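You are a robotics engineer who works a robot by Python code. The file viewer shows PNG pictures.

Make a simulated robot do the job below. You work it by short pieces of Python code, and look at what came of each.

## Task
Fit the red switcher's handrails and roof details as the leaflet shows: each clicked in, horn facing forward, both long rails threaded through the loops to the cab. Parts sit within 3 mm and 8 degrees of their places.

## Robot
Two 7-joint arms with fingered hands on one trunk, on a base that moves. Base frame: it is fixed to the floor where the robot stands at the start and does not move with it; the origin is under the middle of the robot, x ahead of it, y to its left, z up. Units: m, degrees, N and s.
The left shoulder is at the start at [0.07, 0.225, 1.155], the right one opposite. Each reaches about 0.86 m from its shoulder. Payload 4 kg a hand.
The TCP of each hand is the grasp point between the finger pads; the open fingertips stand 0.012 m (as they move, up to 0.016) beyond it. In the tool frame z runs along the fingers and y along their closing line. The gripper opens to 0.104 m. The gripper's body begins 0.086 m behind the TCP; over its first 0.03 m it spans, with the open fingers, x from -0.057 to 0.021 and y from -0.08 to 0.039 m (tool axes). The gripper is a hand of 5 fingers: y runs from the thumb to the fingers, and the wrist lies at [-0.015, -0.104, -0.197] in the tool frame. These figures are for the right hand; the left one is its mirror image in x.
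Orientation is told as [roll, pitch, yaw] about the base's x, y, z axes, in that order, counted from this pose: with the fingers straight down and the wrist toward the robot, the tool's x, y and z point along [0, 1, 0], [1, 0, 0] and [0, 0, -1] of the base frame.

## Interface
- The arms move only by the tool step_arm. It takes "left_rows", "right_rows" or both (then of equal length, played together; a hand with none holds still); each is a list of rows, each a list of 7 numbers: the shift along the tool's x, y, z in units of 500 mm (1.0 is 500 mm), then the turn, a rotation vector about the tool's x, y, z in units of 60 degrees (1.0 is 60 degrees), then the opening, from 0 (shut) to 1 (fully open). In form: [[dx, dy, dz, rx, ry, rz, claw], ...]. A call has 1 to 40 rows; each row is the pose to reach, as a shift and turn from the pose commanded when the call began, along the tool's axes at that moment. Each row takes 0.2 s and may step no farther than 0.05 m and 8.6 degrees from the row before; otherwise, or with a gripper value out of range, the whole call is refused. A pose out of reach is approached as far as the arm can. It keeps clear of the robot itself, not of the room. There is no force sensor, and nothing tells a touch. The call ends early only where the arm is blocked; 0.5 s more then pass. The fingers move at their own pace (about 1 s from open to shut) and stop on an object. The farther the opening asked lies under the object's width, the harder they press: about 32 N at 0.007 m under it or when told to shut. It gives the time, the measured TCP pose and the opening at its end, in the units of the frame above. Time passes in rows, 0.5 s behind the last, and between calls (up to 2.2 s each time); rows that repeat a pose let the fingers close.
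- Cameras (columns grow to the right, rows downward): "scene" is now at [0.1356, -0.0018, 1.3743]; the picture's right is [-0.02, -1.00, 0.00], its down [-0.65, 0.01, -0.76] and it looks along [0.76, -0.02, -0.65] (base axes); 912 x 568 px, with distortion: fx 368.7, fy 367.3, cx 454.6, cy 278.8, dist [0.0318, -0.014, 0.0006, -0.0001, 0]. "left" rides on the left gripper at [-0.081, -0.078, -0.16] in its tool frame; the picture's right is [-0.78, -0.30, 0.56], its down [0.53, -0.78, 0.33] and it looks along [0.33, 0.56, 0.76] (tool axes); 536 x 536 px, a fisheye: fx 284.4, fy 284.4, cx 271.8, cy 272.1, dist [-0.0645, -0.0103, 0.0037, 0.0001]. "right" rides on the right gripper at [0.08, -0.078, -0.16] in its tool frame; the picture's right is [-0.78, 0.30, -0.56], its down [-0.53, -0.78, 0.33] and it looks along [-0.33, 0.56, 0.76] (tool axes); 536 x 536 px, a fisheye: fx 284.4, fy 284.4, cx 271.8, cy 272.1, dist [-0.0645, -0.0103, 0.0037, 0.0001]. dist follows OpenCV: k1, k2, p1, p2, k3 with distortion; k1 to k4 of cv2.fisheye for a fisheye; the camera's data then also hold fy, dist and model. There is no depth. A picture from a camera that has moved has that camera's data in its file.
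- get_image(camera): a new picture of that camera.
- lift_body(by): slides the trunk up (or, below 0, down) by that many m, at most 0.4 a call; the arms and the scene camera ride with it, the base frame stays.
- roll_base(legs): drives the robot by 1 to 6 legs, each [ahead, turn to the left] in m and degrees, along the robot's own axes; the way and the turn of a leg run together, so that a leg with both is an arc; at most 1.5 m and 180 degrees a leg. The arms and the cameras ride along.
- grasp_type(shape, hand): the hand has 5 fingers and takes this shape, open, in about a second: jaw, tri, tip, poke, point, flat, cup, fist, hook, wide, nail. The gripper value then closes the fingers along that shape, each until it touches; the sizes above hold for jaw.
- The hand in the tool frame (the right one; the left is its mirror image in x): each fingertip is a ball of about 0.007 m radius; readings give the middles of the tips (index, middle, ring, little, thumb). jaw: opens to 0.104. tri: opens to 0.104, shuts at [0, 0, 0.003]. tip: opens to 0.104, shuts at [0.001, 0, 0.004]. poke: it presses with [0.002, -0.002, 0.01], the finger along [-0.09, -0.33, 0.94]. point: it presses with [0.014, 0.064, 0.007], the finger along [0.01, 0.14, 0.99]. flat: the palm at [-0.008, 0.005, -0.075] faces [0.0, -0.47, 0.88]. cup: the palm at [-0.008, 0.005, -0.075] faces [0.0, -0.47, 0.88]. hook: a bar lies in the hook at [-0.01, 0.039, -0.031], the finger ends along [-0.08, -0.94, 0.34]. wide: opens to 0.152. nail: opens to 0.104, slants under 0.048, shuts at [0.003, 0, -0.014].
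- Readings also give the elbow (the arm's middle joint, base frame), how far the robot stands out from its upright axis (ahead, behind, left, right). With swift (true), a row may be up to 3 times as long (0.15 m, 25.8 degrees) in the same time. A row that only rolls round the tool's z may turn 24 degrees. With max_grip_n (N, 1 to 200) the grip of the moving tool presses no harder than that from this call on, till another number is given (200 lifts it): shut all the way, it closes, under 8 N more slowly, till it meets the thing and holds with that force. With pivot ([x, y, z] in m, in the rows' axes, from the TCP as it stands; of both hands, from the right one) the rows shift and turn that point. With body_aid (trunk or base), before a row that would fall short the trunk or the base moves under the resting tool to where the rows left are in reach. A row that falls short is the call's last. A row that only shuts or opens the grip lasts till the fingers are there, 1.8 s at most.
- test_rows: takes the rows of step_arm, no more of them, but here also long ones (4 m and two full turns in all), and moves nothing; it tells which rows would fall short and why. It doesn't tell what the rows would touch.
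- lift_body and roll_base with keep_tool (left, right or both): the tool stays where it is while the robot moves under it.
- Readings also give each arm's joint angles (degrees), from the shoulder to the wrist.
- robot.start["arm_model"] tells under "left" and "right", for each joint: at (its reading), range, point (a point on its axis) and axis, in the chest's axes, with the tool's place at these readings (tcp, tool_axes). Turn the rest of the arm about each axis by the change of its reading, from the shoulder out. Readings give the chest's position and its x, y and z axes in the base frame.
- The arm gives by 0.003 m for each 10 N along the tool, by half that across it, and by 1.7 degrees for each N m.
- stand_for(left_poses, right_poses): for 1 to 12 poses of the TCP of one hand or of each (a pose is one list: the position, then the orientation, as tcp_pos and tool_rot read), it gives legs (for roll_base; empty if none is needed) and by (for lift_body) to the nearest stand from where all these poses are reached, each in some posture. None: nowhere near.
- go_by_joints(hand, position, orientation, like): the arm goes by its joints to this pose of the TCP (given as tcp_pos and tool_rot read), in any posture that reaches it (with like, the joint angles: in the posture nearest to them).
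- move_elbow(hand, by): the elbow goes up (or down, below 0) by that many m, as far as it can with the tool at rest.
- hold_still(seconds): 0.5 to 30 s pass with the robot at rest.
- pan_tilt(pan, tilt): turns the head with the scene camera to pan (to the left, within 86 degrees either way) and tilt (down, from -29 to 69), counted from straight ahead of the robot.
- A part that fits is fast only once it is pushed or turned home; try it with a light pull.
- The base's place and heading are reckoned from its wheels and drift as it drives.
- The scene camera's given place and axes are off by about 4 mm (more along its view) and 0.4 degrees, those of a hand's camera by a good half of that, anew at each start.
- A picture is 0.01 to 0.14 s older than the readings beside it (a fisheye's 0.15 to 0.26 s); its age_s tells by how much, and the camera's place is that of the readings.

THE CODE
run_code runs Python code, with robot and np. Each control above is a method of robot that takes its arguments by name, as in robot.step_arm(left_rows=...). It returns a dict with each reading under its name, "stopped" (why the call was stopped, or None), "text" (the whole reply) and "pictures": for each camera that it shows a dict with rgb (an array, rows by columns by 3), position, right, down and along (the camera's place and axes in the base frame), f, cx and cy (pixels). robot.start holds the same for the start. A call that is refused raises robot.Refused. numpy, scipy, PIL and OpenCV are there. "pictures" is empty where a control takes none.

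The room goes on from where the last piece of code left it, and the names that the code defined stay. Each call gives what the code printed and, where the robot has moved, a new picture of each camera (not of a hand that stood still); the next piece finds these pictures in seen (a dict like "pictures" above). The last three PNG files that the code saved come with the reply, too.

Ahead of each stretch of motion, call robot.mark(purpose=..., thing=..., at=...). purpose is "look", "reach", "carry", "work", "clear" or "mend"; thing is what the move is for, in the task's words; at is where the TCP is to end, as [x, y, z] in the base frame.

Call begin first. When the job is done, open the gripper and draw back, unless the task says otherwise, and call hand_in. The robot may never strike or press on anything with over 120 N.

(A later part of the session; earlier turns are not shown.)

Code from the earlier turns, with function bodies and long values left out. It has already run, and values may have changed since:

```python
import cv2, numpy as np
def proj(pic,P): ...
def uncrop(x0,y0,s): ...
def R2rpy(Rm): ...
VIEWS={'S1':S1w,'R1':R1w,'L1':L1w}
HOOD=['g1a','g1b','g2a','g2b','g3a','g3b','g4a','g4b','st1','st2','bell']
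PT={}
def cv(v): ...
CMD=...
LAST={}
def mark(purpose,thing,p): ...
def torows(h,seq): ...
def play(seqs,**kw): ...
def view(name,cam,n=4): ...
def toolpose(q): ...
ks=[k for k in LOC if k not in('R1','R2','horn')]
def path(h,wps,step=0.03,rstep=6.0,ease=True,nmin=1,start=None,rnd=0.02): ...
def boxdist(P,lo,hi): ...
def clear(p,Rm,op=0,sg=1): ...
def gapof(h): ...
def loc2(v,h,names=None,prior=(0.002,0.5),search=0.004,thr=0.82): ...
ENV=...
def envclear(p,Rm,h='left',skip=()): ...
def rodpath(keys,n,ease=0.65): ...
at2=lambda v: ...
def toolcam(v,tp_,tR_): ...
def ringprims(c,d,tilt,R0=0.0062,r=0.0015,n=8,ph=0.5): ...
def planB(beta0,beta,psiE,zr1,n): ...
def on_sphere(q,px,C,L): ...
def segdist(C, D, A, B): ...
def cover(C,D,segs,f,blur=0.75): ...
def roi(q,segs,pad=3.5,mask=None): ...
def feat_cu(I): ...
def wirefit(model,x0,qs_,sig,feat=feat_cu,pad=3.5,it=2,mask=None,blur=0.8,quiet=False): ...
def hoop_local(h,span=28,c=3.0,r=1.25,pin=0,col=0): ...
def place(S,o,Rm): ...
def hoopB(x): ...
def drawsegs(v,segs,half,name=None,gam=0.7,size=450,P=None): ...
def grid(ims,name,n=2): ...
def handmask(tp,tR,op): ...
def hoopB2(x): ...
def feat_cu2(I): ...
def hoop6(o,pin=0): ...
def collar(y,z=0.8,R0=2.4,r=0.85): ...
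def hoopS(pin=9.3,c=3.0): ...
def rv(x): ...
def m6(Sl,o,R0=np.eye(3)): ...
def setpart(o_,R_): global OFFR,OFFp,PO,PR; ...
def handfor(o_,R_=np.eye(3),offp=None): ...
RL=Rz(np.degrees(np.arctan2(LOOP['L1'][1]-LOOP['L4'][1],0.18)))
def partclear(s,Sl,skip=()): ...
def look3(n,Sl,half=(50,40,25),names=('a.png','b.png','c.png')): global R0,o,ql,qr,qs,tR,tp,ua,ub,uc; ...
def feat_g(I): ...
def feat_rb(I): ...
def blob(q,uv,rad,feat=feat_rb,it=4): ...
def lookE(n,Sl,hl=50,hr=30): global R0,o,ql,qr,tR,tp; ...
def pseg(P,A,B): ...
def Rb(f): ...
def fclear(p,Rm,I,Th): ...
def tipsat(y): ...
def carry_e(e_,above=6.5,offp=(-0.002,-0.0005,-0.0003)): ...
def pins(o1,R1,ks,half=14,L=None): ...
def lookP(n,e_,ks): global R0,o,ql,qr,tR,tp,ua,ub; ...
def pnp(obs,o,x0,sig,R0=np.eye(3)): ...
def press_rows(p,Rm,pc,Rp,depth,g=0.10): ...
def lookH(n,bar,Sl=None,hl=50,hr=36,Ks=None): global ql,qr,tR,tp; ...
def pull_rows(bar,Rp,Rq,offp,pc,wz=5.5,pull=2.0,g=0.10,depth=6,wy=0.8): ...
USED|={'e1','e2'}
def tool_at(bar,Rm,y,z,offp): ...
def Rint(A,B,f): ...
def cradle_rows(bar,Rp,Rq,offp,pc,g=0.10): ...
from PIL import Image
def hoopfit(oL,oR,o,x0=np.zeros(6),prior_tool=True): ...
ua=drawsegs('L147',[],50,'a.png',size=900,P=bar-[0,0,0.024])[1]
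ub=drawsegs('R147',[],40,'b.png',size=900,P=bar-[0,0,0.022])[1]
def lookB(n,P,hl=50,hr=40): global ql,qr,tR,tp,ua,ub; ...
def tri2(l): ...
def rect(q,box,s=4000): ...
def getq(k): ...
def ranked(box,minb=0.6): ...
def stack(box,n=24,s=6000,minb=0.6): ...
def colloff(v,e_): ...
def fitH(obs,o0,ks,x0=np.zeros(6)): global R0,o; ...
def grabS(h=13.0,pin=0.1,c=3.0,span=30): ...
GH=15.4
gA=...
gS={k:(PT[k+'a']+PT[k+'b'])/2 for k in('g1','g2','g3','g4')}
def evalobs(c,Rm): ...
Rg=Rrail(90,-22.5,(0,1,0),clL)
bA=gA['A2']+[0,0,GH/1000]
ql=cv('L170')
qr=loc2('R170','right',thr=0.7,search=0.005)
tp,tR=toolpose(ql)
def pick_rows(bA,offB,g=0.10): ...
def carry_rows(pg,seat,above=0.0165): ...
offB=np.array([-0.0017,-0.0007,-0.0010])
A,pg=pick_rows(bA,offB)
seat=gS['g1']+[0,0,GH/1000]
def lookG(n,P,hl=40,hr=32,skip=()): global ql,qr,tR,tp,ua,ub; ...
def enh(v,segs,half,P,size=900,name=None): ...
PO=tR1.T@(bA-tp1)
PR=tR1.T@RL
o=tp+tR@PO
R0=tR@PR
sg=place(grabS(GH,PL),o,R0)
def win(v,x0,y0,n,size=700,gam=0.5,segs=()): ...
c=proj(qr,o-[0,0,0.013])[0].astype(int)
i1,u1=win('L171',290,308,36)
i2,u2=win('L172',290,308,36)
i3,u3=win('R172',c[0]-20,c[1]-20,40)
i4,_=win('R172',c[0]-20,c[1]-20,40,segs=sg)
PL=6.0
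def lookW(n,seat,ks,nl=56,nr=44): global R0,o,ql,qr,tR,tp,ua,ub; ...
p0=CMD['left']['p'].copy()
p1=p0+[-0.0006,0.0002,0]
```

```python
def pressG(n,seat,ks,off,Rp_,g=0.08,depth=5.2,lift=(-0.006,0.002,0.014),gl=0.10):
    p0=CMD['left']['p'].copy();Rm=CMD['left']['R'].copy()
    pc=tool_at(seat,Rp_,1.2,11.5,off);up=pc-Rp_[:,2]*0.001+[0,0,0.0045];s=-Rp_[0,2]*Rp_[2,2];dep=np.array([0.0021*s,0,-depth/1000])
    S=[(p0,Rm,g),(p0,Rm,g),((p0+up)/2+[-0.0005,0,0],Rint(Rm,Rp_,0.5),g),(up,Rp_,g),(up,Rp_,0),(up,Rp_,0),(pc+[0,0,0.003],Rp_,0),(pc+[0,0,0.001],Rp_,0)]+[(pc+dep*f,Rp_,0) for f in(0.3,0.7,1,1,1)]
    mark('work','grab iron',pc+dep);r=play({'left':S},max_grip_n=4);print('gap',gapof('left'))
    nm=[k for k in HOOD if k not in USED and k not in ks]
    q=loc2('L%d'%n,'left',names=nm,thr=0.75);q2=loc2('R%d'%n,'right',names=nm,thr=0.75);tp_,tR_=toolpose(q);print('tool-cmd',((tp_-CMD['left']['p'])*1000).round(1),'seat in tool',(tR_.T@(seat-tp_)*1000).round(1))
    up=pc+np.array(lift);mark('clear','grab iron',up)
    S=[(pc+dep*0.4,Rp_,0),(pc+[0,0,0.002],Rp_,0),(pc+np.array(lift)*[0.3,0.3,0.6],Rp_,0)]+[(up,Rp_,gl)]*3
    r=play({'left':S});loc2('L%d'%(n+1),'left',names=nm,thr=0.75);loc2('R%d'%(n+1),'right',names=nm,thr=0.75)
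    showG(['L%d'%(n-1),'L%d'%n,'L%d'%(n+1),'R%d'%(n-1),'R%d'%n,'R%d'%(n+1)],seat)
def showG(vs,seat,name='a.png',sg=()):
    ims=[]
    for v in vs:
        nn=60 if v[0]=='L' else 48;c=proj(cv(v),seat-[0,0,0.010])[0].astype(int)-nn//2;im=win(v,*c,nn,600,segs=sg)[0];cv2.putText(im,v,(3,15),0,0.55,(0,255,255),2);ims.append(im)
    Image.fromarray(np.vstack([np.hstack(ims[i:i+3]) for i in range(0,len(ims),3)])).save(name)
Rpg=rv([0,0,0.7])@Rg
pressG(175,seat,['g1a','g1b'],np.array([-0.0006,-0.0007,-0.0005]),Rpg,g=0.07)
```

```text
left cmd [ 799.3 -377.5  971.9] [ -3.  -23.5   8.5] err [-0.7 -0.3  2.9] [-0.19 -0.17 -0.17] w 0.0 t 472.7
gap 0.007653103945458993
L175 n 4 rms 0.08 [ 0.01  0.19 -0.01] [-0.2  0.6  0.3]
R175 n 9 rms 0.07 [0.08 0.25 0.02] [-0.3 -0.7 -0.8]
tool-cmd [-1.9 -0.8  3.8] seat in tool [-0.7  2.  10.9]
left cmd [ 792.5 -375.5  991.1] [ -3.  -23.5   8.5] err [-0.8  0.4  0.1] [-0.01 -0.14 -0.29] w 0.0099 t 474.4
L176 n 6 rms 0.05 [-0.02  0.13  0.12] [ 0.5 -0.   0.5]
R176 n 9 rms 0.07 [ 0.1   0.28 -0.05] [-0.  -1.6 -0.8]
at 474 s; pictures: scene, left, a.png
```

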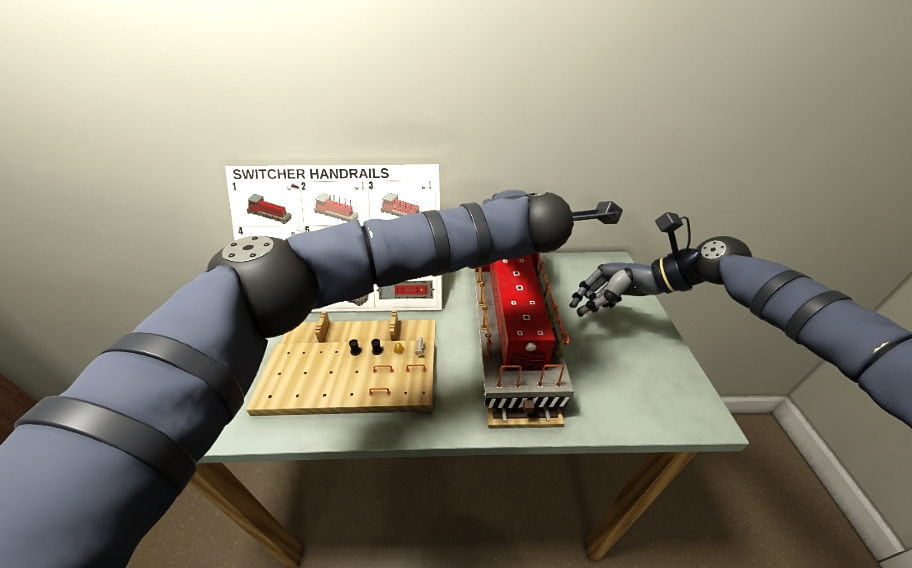

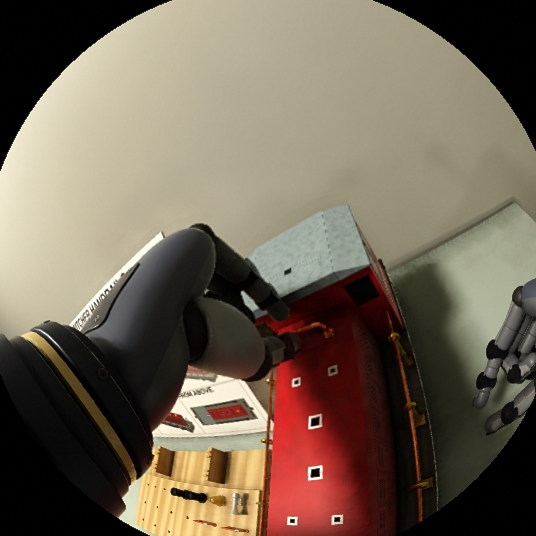

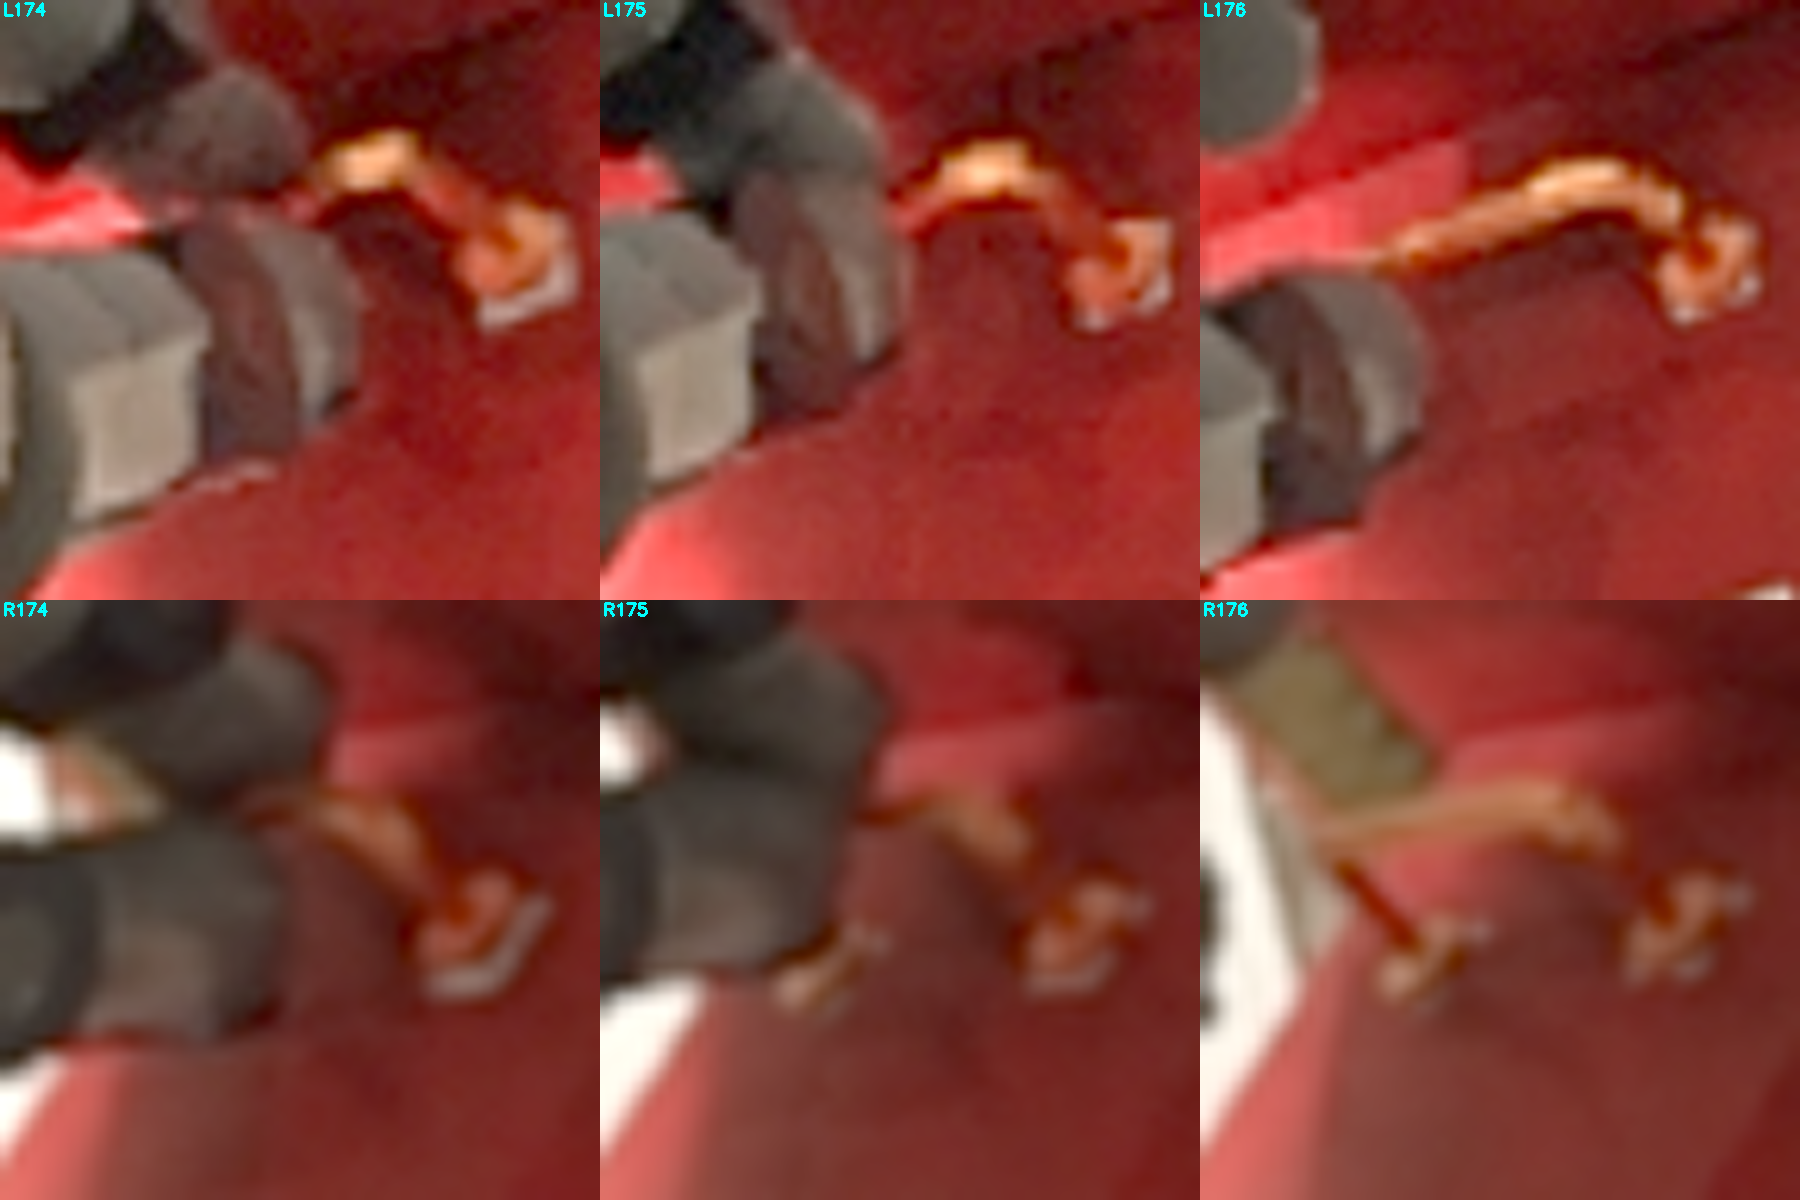

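```python
def use(ks):
    USED.extend(ks) if isinstance(USED,list) else USED.update(ks)
use(['g1a','g1b']);ENV['g1']=(gS['g1']-[0.004,0.019,0],gS['g1']+[0.004,0.019,0.017])
def goto_iron(n,k,offB):
    global bA,pg,ql,tp,tR
    bA=gA[k]+[0,0,GH/1000];pg=tool_at(bA,Rg,0.9,6.3,offB);p0=CMD['left']['p'].copy()
    wp=[(np.array([0.7*p0[0]+0.3*pg[0]-0.005,-0.315,0.999]),Rg,0.12),(np.array([0.3*p0[0]+0.7*pg[0]-0.008,0.5*(pg[1]-0.27),0.945]),Rg,0.12),(pg-Rg[:,2]*0.022,Rg,0.12),(pg,Rg,0.11)]
    S=path('left',wp,step=0.04);S=S[:-1]+[(pg-Rg[:,2]*0.005,Rg,0.11)]+[(pg,Rg,0.11)]*4
    print([min((v,k_) for k_,v in envclear(p,Rm).items() if k_!='parts') for p,Rm,g in S[:-3]],[np.round((p-pg)*1000).tolist() for p,_,_ in S[-8:-3]])
    t=robot.test_rows(left_rows=torows('left',S))['text']
    if not t.startswith('every'): print(t);return
    mark('reach','grab iron',pg);play({'left':S})
    view('L%d'%n,'left',6);ql=cv('L%d'%n);tp,tR=toolpose(ql);print('tool-cmd',((tp-CMD['left']['p'])*1000).round(1),'bar in tool',(tR.T@(bA-tp)*1000).round(1))
    drawsegs('L%d'%n,place(grabS(GH),bA,RL),45,'a.png',size=900)
goto_iron(177,'A1',offB)
```

```text
[(18, 'g1'), (28, 'g1'), (32, 'hood'), (42, 'hood'), (44, 'stL'), (49, 'stL'), (66, 'stL'), (89, 'stL'), (96, 'board'), (73, 'board'), (52, 'board'), (35, 'board'), (19, 'board'), (13, 'board'), (8, 'board')] [[9.0, -18.0, 44.0], [-4.0, -5.0, 27.0], [-5.0, -0.0, 11.0], [-2.0, -0.0, 5.0], [0.0, 0.0, 0.0]]
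left cmd [ 582.1 -139.7  839. ] [ -3.  -23.5   7.8] err [-0.5 -0.2  0.1] [-0.1  -0.15 -0.03] w 0.0126 t 478.1
tool-cmd [-0.6 -1.2 -1.4] bar in tool [-0.2  0.1  5.5]
at 478 s; pictures: scene, left, a.png
```

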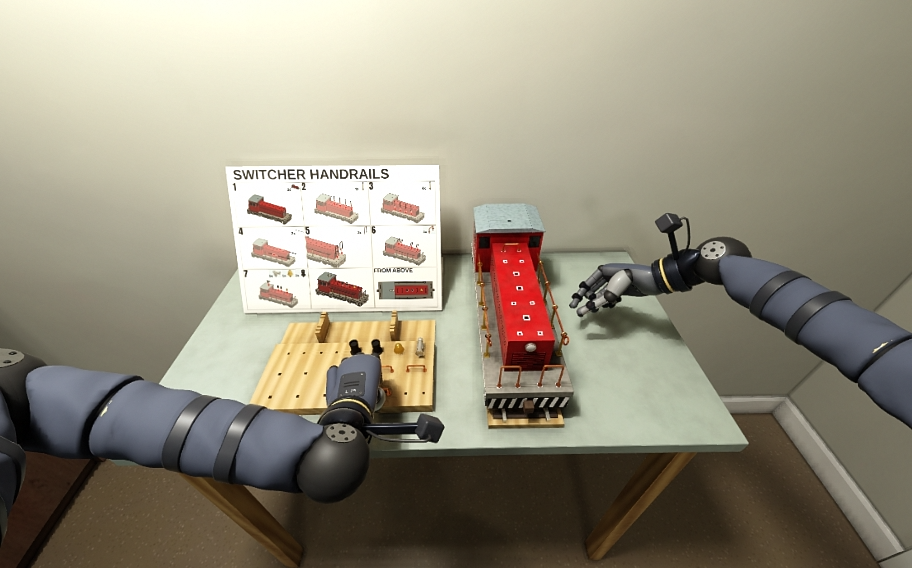

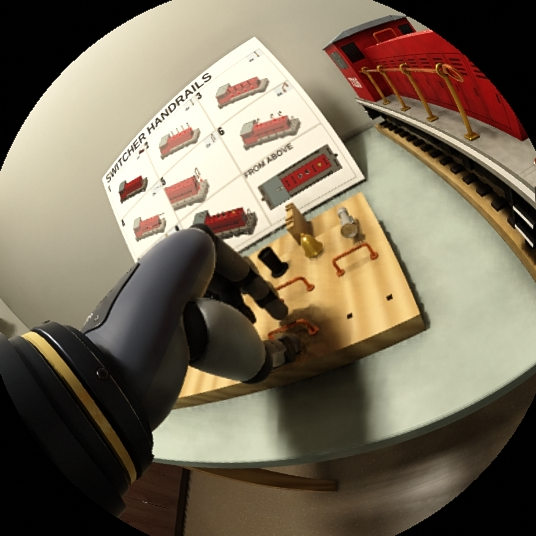

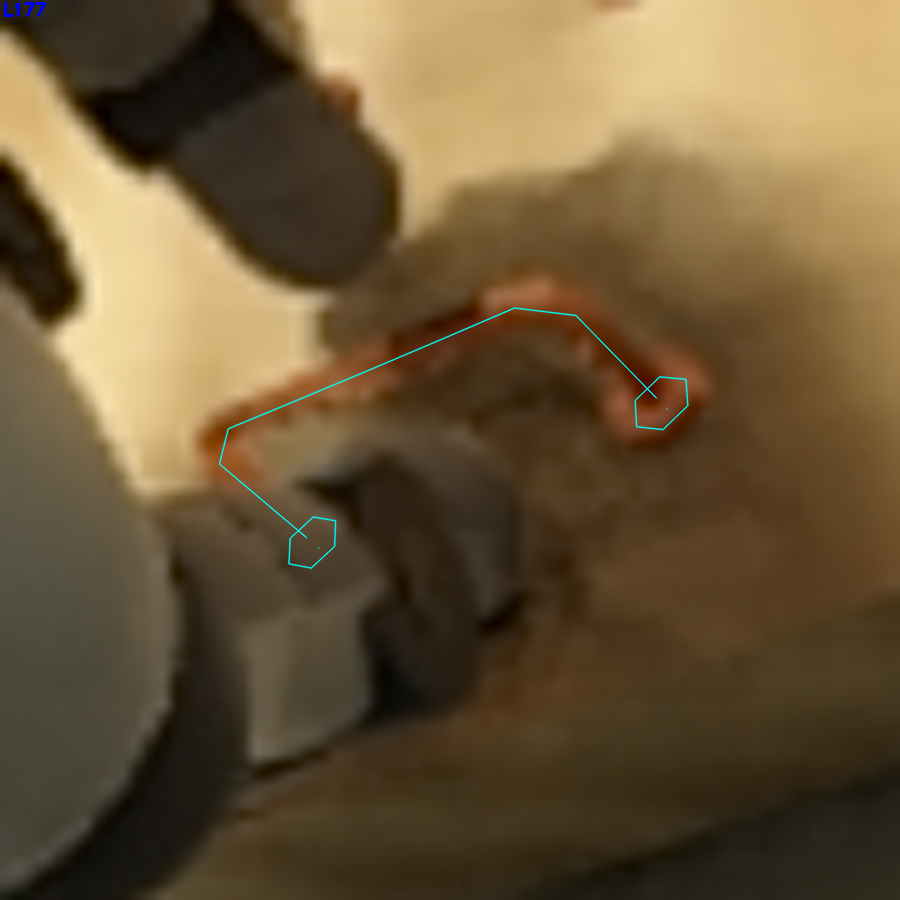

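```python
def take_iron(n,gk,dp=(0,0,0),offH=np.array([-0.0006,-0.0007,-0.0005])):
    global PO,PR,seat,ks
    p=CMD['left']['p']+np.array(dp);mark('reach','grab iron',p);play({'left':[(p,Rg,0)]*4},max_grip_n=4);g_=gapof('left');print('gap',g_,LAST['left_fingertips'])
    view('L%d'%n,'left',6);tp1,tR1=toolpose(cv('L%d'%n));PO=np.array([-0.0002,0.0012,0.0054]);PR=Rg.T@RL;print('PO by reading',(tR1.T@(bA-tp1)*1000).round(1))
    drawsegs('L%d'%n,place(grabS(GH),tp1+tR1@PO,tR1@PR),45,'c.png',size=700)
    if not 0.0122<g_<0.0175: return
    seat=gS[gk]+[0,0,GH/1000];ks=[gk+'a',gk+'b']
    T=(seat+[0,0,(PL+3.6)/1000]-Rg@PO-offH,Rg,0)
    A=[(p+[0,0,z/1000],Rg,0) for z in(3,9,18,33)]
    m1=np.array([0.72*p[0]+0.28*T[0][0],p[1]+0.25*(-0.30-p[1]),0.948]);m2=np.array([0.35*p[0]+0.65*T[0][0]-0.01,-0.305,1.005])
    B=A+path('left',[(m1,None,0),(m2,None,0),(T[0]+[-0.009,0.012,0.020],None,0),T],step=0.04,start=A[-1])
    B=B[:-1]+[(T[0]+[0,0,0.004],Rg,0)]+[T]*4
    print([(min(v for k_,v in envclear(p_,Rm).items() if k_!='parts'),round(min(boxdist((p_-[0,0,0.027])[None]+[[0,0.015,0],[0,-0.015,0],[0,0,0]],*b).min() for b in ENV.values())*1000)) for p_,Rm,g in B[3:-3]])
    t=robot.test_rows(left_rows=torows('left',B))['text']
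    if not t.startswith('every'): print(t);return
    mark('carry','grab iron',T[0]);play({'left':B},max_grip_n=4);print('gap',gapof('left'),LAST['left_fingertips'])
    lookW(n+1,seat,ks,nl=64,nr=48)
take_iron(178,'g2')
```

```text
left cmd [ 582.1 -139.7  839. ] [ -3.  -23.5   7.8] err [-0.5 -0.1  0.3] [-0.1  -0.15 -0.03] w 0.0 t 479.7
gap 0.014313979181206042 [[-0.001, 0.0082, 0.0041], [0.0078, -0.0028, -0.0534], [0.0252, -0.0054, -0.0608], [0.0358, -0.0083, -0.0675], [-0.0004, -0.006, 0.0024]]
PO by reading [-0.2 -0.1  5.7]
[(41, 0), (51, 9), (66, 24), (86, 44), (110, 68), (102, 85), (76, 64), (58, 41), (55, 40), (45, 27), (39, 24), (37, 23), (27, 13), (21, 7), (17, 3)]
left cmd [ 767.  -377.9  981.1] [ -3.  -23.5   7.8] err [ 0.4  0.7 -0.5] [-0.1  -0.15 -0.13] w 0.0 t 484.0
gap 0.013120975573485379 [[-0.002, 0.0068, 0.0048], [0.0078, -0.0028, -0.0534], [0.0255, -0.0062, -0.0625], [0.0358, -0.0069, -0.0669], [-0.0004, -0.006, 0.0024]]
L179 n 4 rms 0.04 [-0.13  0.08  0.21] [ 0.5  0.4 -0.8]
R179 n 7 rms 0.06 [ 0.07  0.17 -0.07] [ 0.3 -1.7 -1.1]
tool-cmd [-0.5 -0.8 -0.9]
g2a [ 0.07 -0.09  3.2 ] g2b [ 0.07 -0.09  3.22] rot [-0.04  0.07 -0.12]
at 484 s; pictures: scene, left, c.png, a.png, b.png
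```

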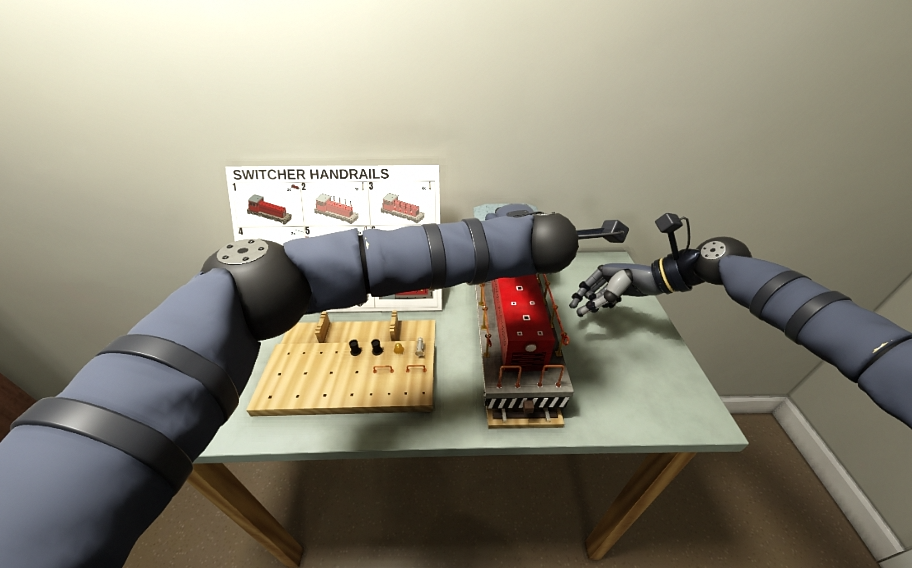

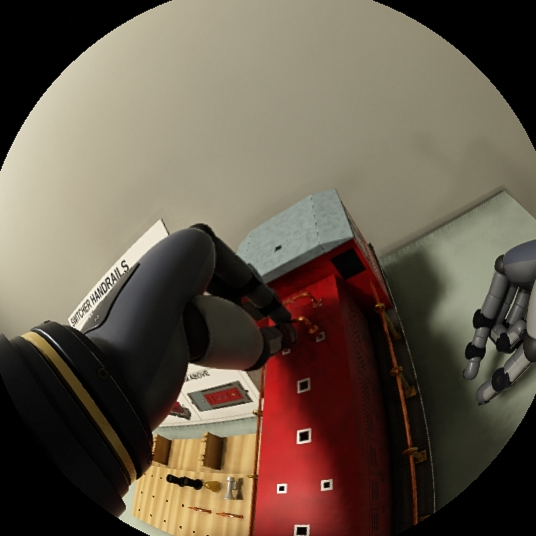

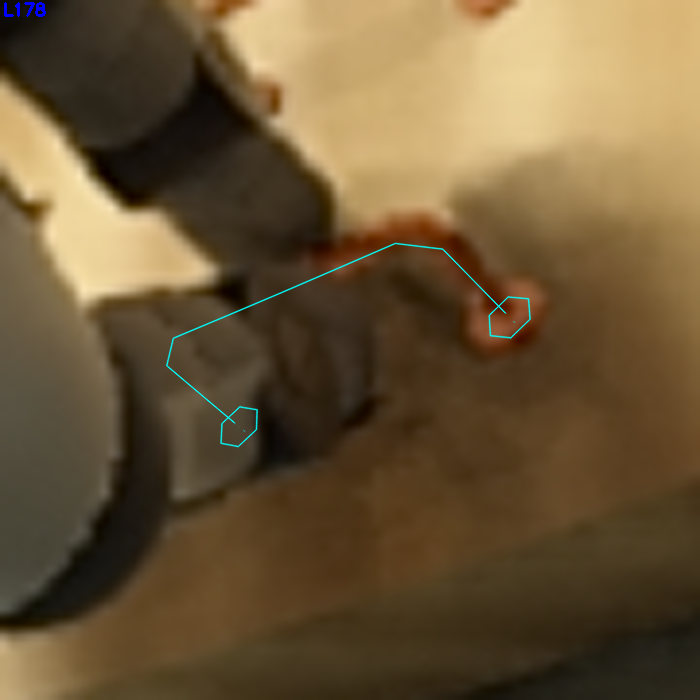

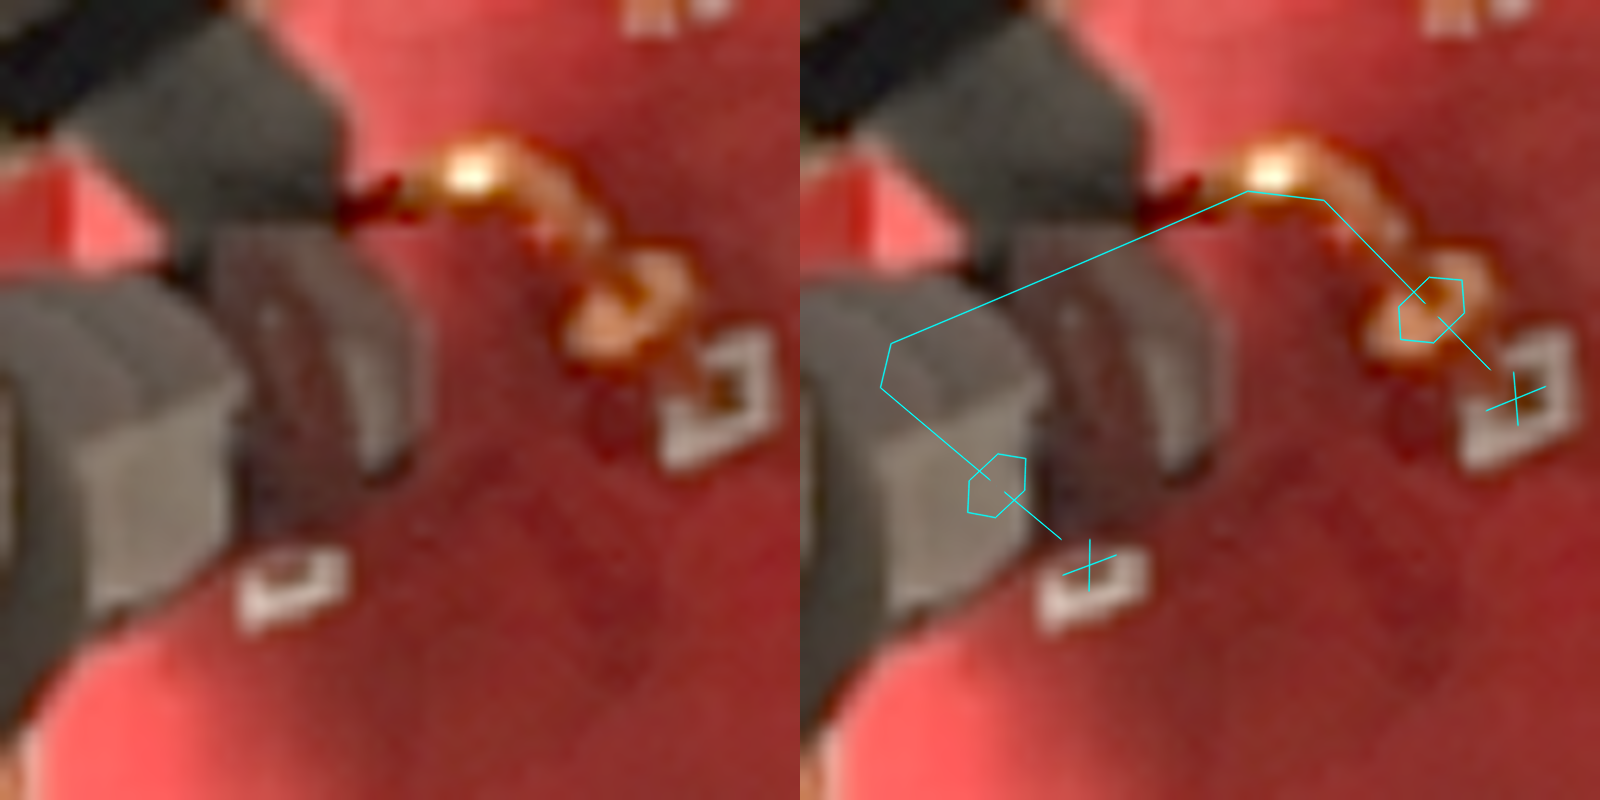

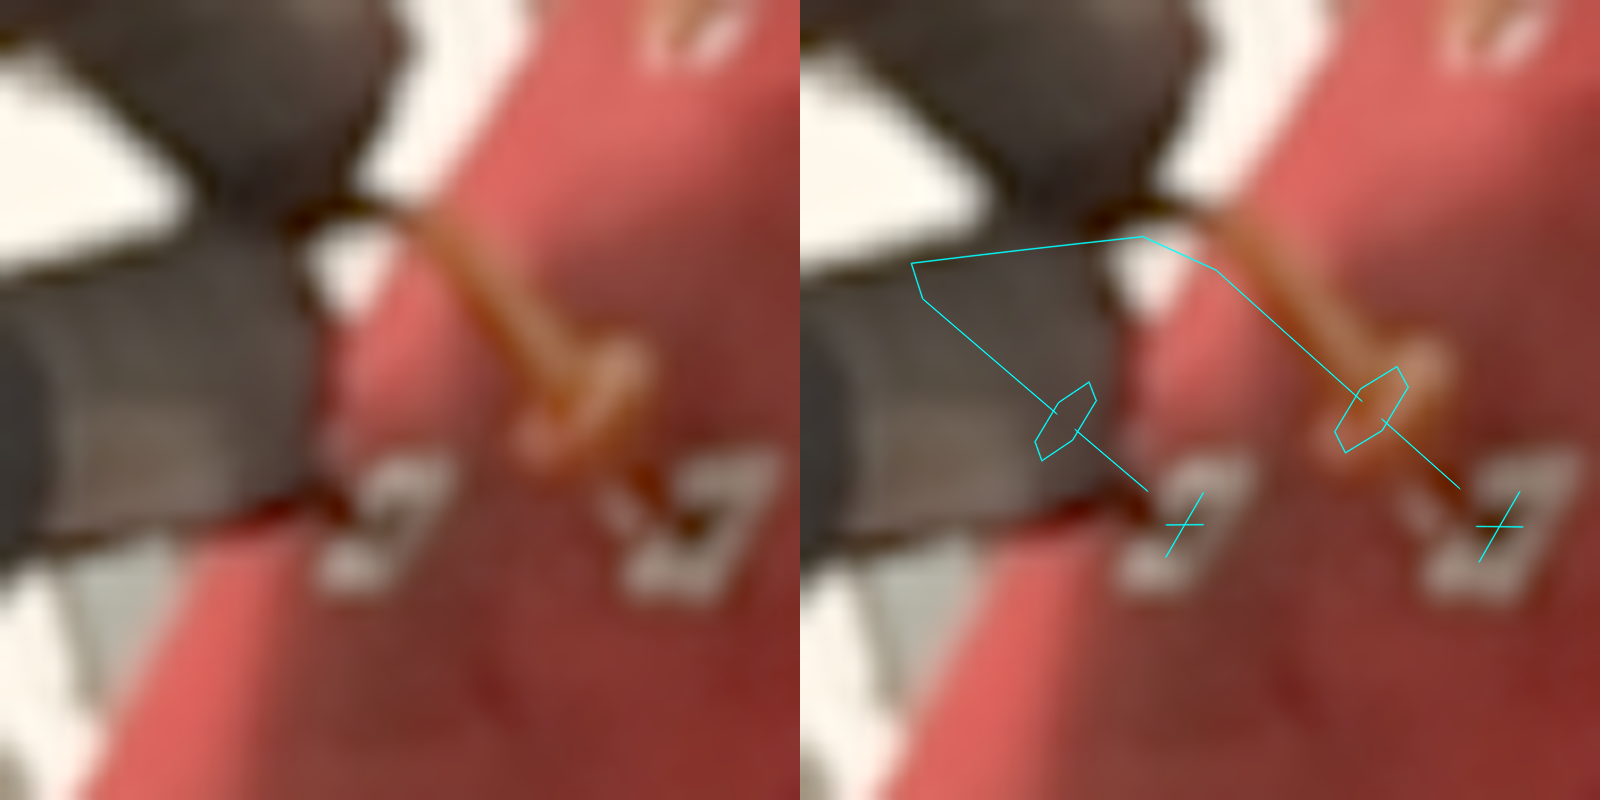

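```python
GBAR=([0,15,0],[0,-15,0]);GLR=([0,-15,0],[0,-15,-20]);GLL=([0,15,0],[0,15,-20]);GKR=[0,-15,-GH+1.3];GKL=[0,15,-GH+1.3];GTR=[0,-15,-GH-PL+0.5];GTL=[0,15,-GH-PL+0.5]
def fitG(obs,show=True):
    global o,R0
    o0=tp+tR@PO;Rp0=tR@PR
    x=pnp(obs,o0,np.zeros(6),np.array([1.5,1.5,1.5,4,8,3]),Rp0);o=o0+x[:3]/1000;R0=rv(x[3:])@Rp0
    pins(o,R0,ks,half=15,L=GH+PL);print('in tool',(tR.T@(o-tp)*1000).round(1));setpart(o,R0)
    if show:
        sg=place(grabS(GH,PL),o,R0);P=seat-[0,0,0.006];ims=[]
        for q,nn in((ql,64),(qr,48)):
            v=[k for k in VIEWS if VIEWS[k]['f32'] is q['f32']][0];c=proj(q,P)[0].astype(int)-nn//2;ims.append(win(v,*c,nn,800,segs=sg)[0])
        Image.fromarray(np.hstack(ims)).save('a.png')
fitG([(ql,GBAR,ua(370,207),0.4),(ql,GLR,ua(572,215),0.4),(ql,GKR,ua(628,305),0.3),(ql,GTR,ua(685,378),0.6),
(qr,GBAR,ub(330,212),0.4),(qr,GLR,ub(480,290),0.3),(qr,GLR,ub(540,360),0.3),(qr,GKR,ub(585,403),0.3),(qr,GTR,ub(645,505),0.6),(qr,GLL,ub(335,505),0.4)])
```

```text
pnp [ 1.55 -0.92  0.16  3.91  5.37  1.06] sd [0.38 0.53 0.5  1.99 1.46 0.76] res [ 0.4 -1.1  1.1  0.3 -0.1 -0.1 -0.4  0.5  0.2 -1.3  0.2  0.9 -1.1 -0. ]
g2a [-0.63  0.39  4.54] g2b [-0.17  0.46  2.5 ] rot [3.87 5.45 0.95]
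in tool [-1.3  2.6  5.9]
at 484 s; pictures: a.png
```

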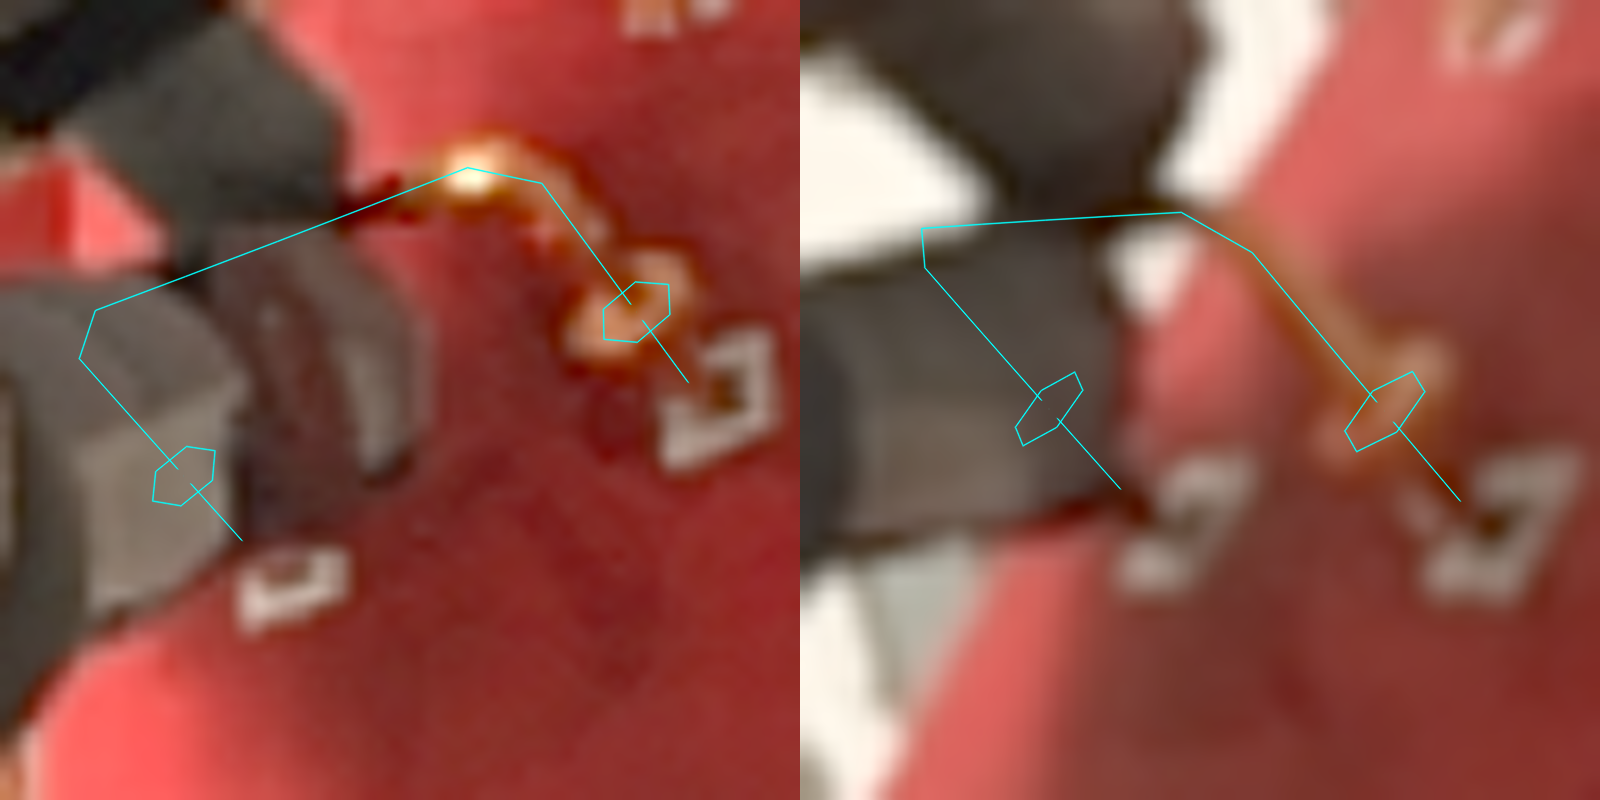

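```python
PO=np.array([-0.0002,0.0012,0.0054]);PR=Rg.T@RL
fitG([(ql,GBAR,ua(370,207),0.4),(ql,GLR,ua(572,215),0.4),(ql,GKR,ua(628,305),0.3),(ql,GTR,ua(685,378),0.6),
(qr,GBAR,ub(330,212),0.4),(qr,GLR,ub(480,290),0.3),(qr,GLR,ub(540,360),0.3),(qr,GKR,ub(585,403),0.3),(qr,GTR,ub(645,505),0.6),(qr,GTL,ub(337,506),0.4)])
T=handfor(seat+[0,0,(PL+2.2)/1000],RL,np.array([-0.0006,-0.0008,-0.0008]));print((T[0]*1000).round(1),R2rpy(T[1]),clear(T[0]-[0,0,0.007],T[1],5,-1),envclear(T[0]-[0,0,0.007],T[1])['g1'])
```

```text
pnp [ 1.88 -0.18 -0.59  0.76  7.1   1.12] sd [0.35 0.33 0.28 0.8  1.13 0.76] res [ 0.1 -2.   1.2  0.1  0.7 -0.2 -0.2  0.6  0.2 -1.4  0.2  1.1 -0.8 -0.5 -0.3]
g2a [-0.98 -0.02  2.99] g2b [-0.42 -0.01  2.59] rot [0.71 7.17 1.01]
in tool [-0.6  2.7  6.7]
[ 764.5 -377.4  979.9] [ -4.8423 -30.4737   7.4982] {'cab': 46.0, 'roof': 41.6, 'roof2': 40.9, 'hood': 5.9} 21
at 484 s; pictures: a.png
```

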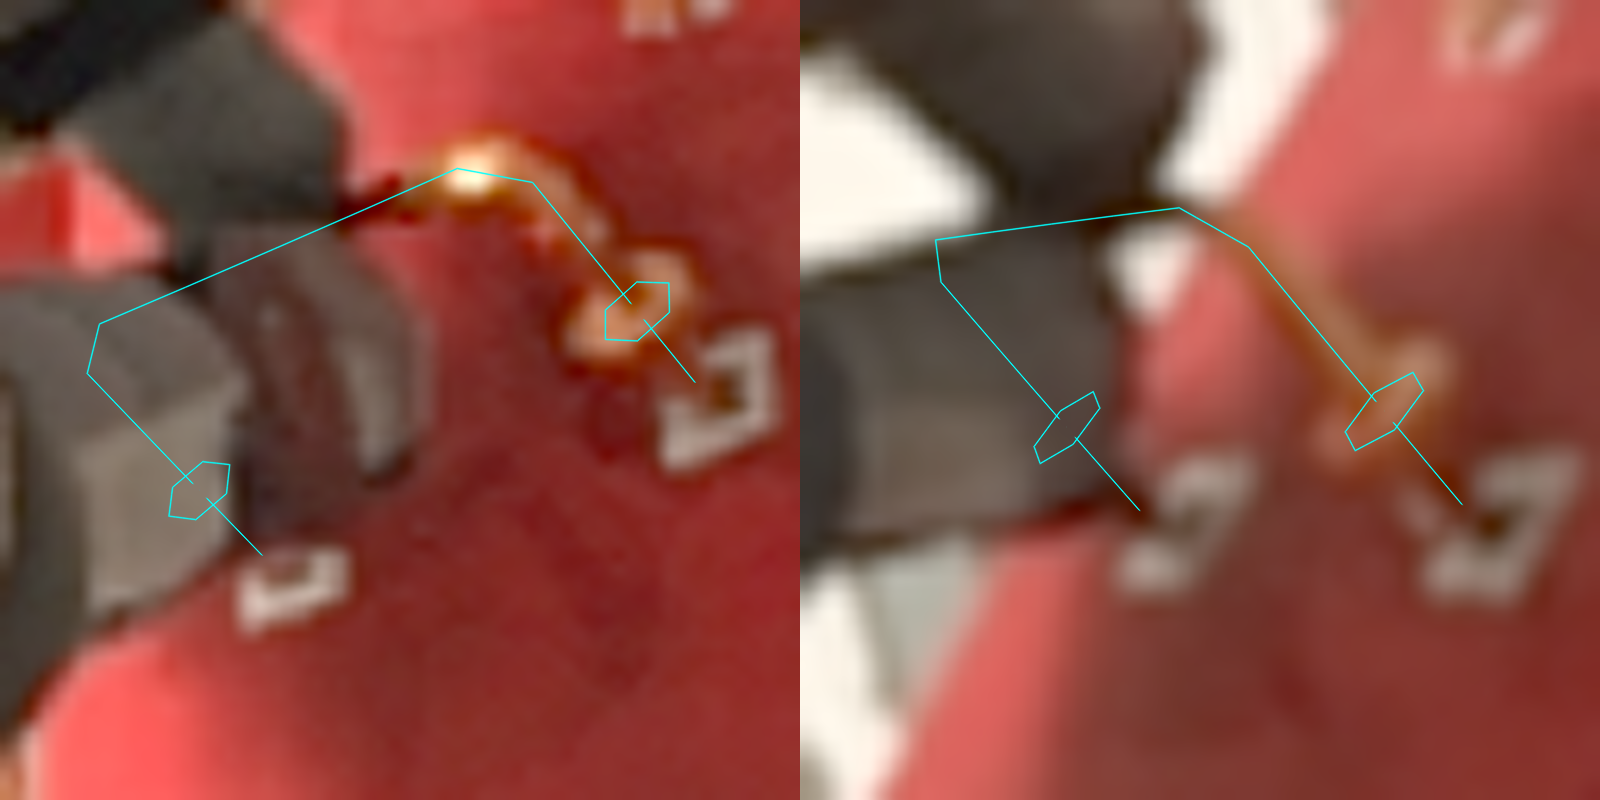

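```python
p0=CMD['left']['p'].copy();p1=p0+[0.0009,0,0]
S=[(p1+np.array(d)/1000,Rg,0) for d in([0,0,-0.3],[0,0,-1.2],[0,0,-2.8],[-0.2,0,-4.6],[-0.8,0,-6.6],[-1.0,0,-6.6],[-1.0,0,-6.6])]
mark('carry','grab iron',S[-1][0]);r=play({'left':S},max_grip_n=4);print('gap',gapof('left'),LAST['left_fingertips'])
lookW(180,seat,ks,nl=64,nr=48)
```

```text
left cmd [ 766.9 -377.9  974.5] [ -3.  -23.5   7.8] err [ 1.1  0.4 -0.5] [-0.1  -0.15 -0.03] w 0.0 t 485.5
gap 0.013120975573485379 [[-0.002, 0.0068, 0.0048], [0.0078, -0.0028, -0.0534], [0.0255, -0.0062, -0.0625], [0.0358, -0.0069, -0.0669], [-0.0004, -0.006, 0.0024]]
L180 n 4 rms 0.04 [-0.13  0.08  0.23] [ 0.4  0.3 -0.2]
R180 n 7 rms 0.05 [ 0.04  0.14 -0.09] [ 0.4 -1.9 -1.2]
tool-cmd [-0.2 -0.5 -0.7]
g2a [-0.72  0.29 -3.44] g2b [-0.16  0.3  -3.87] rot [0.76 7.08 1.  ]
at 486 s; pictures: scene, left, a.png, b.png
```

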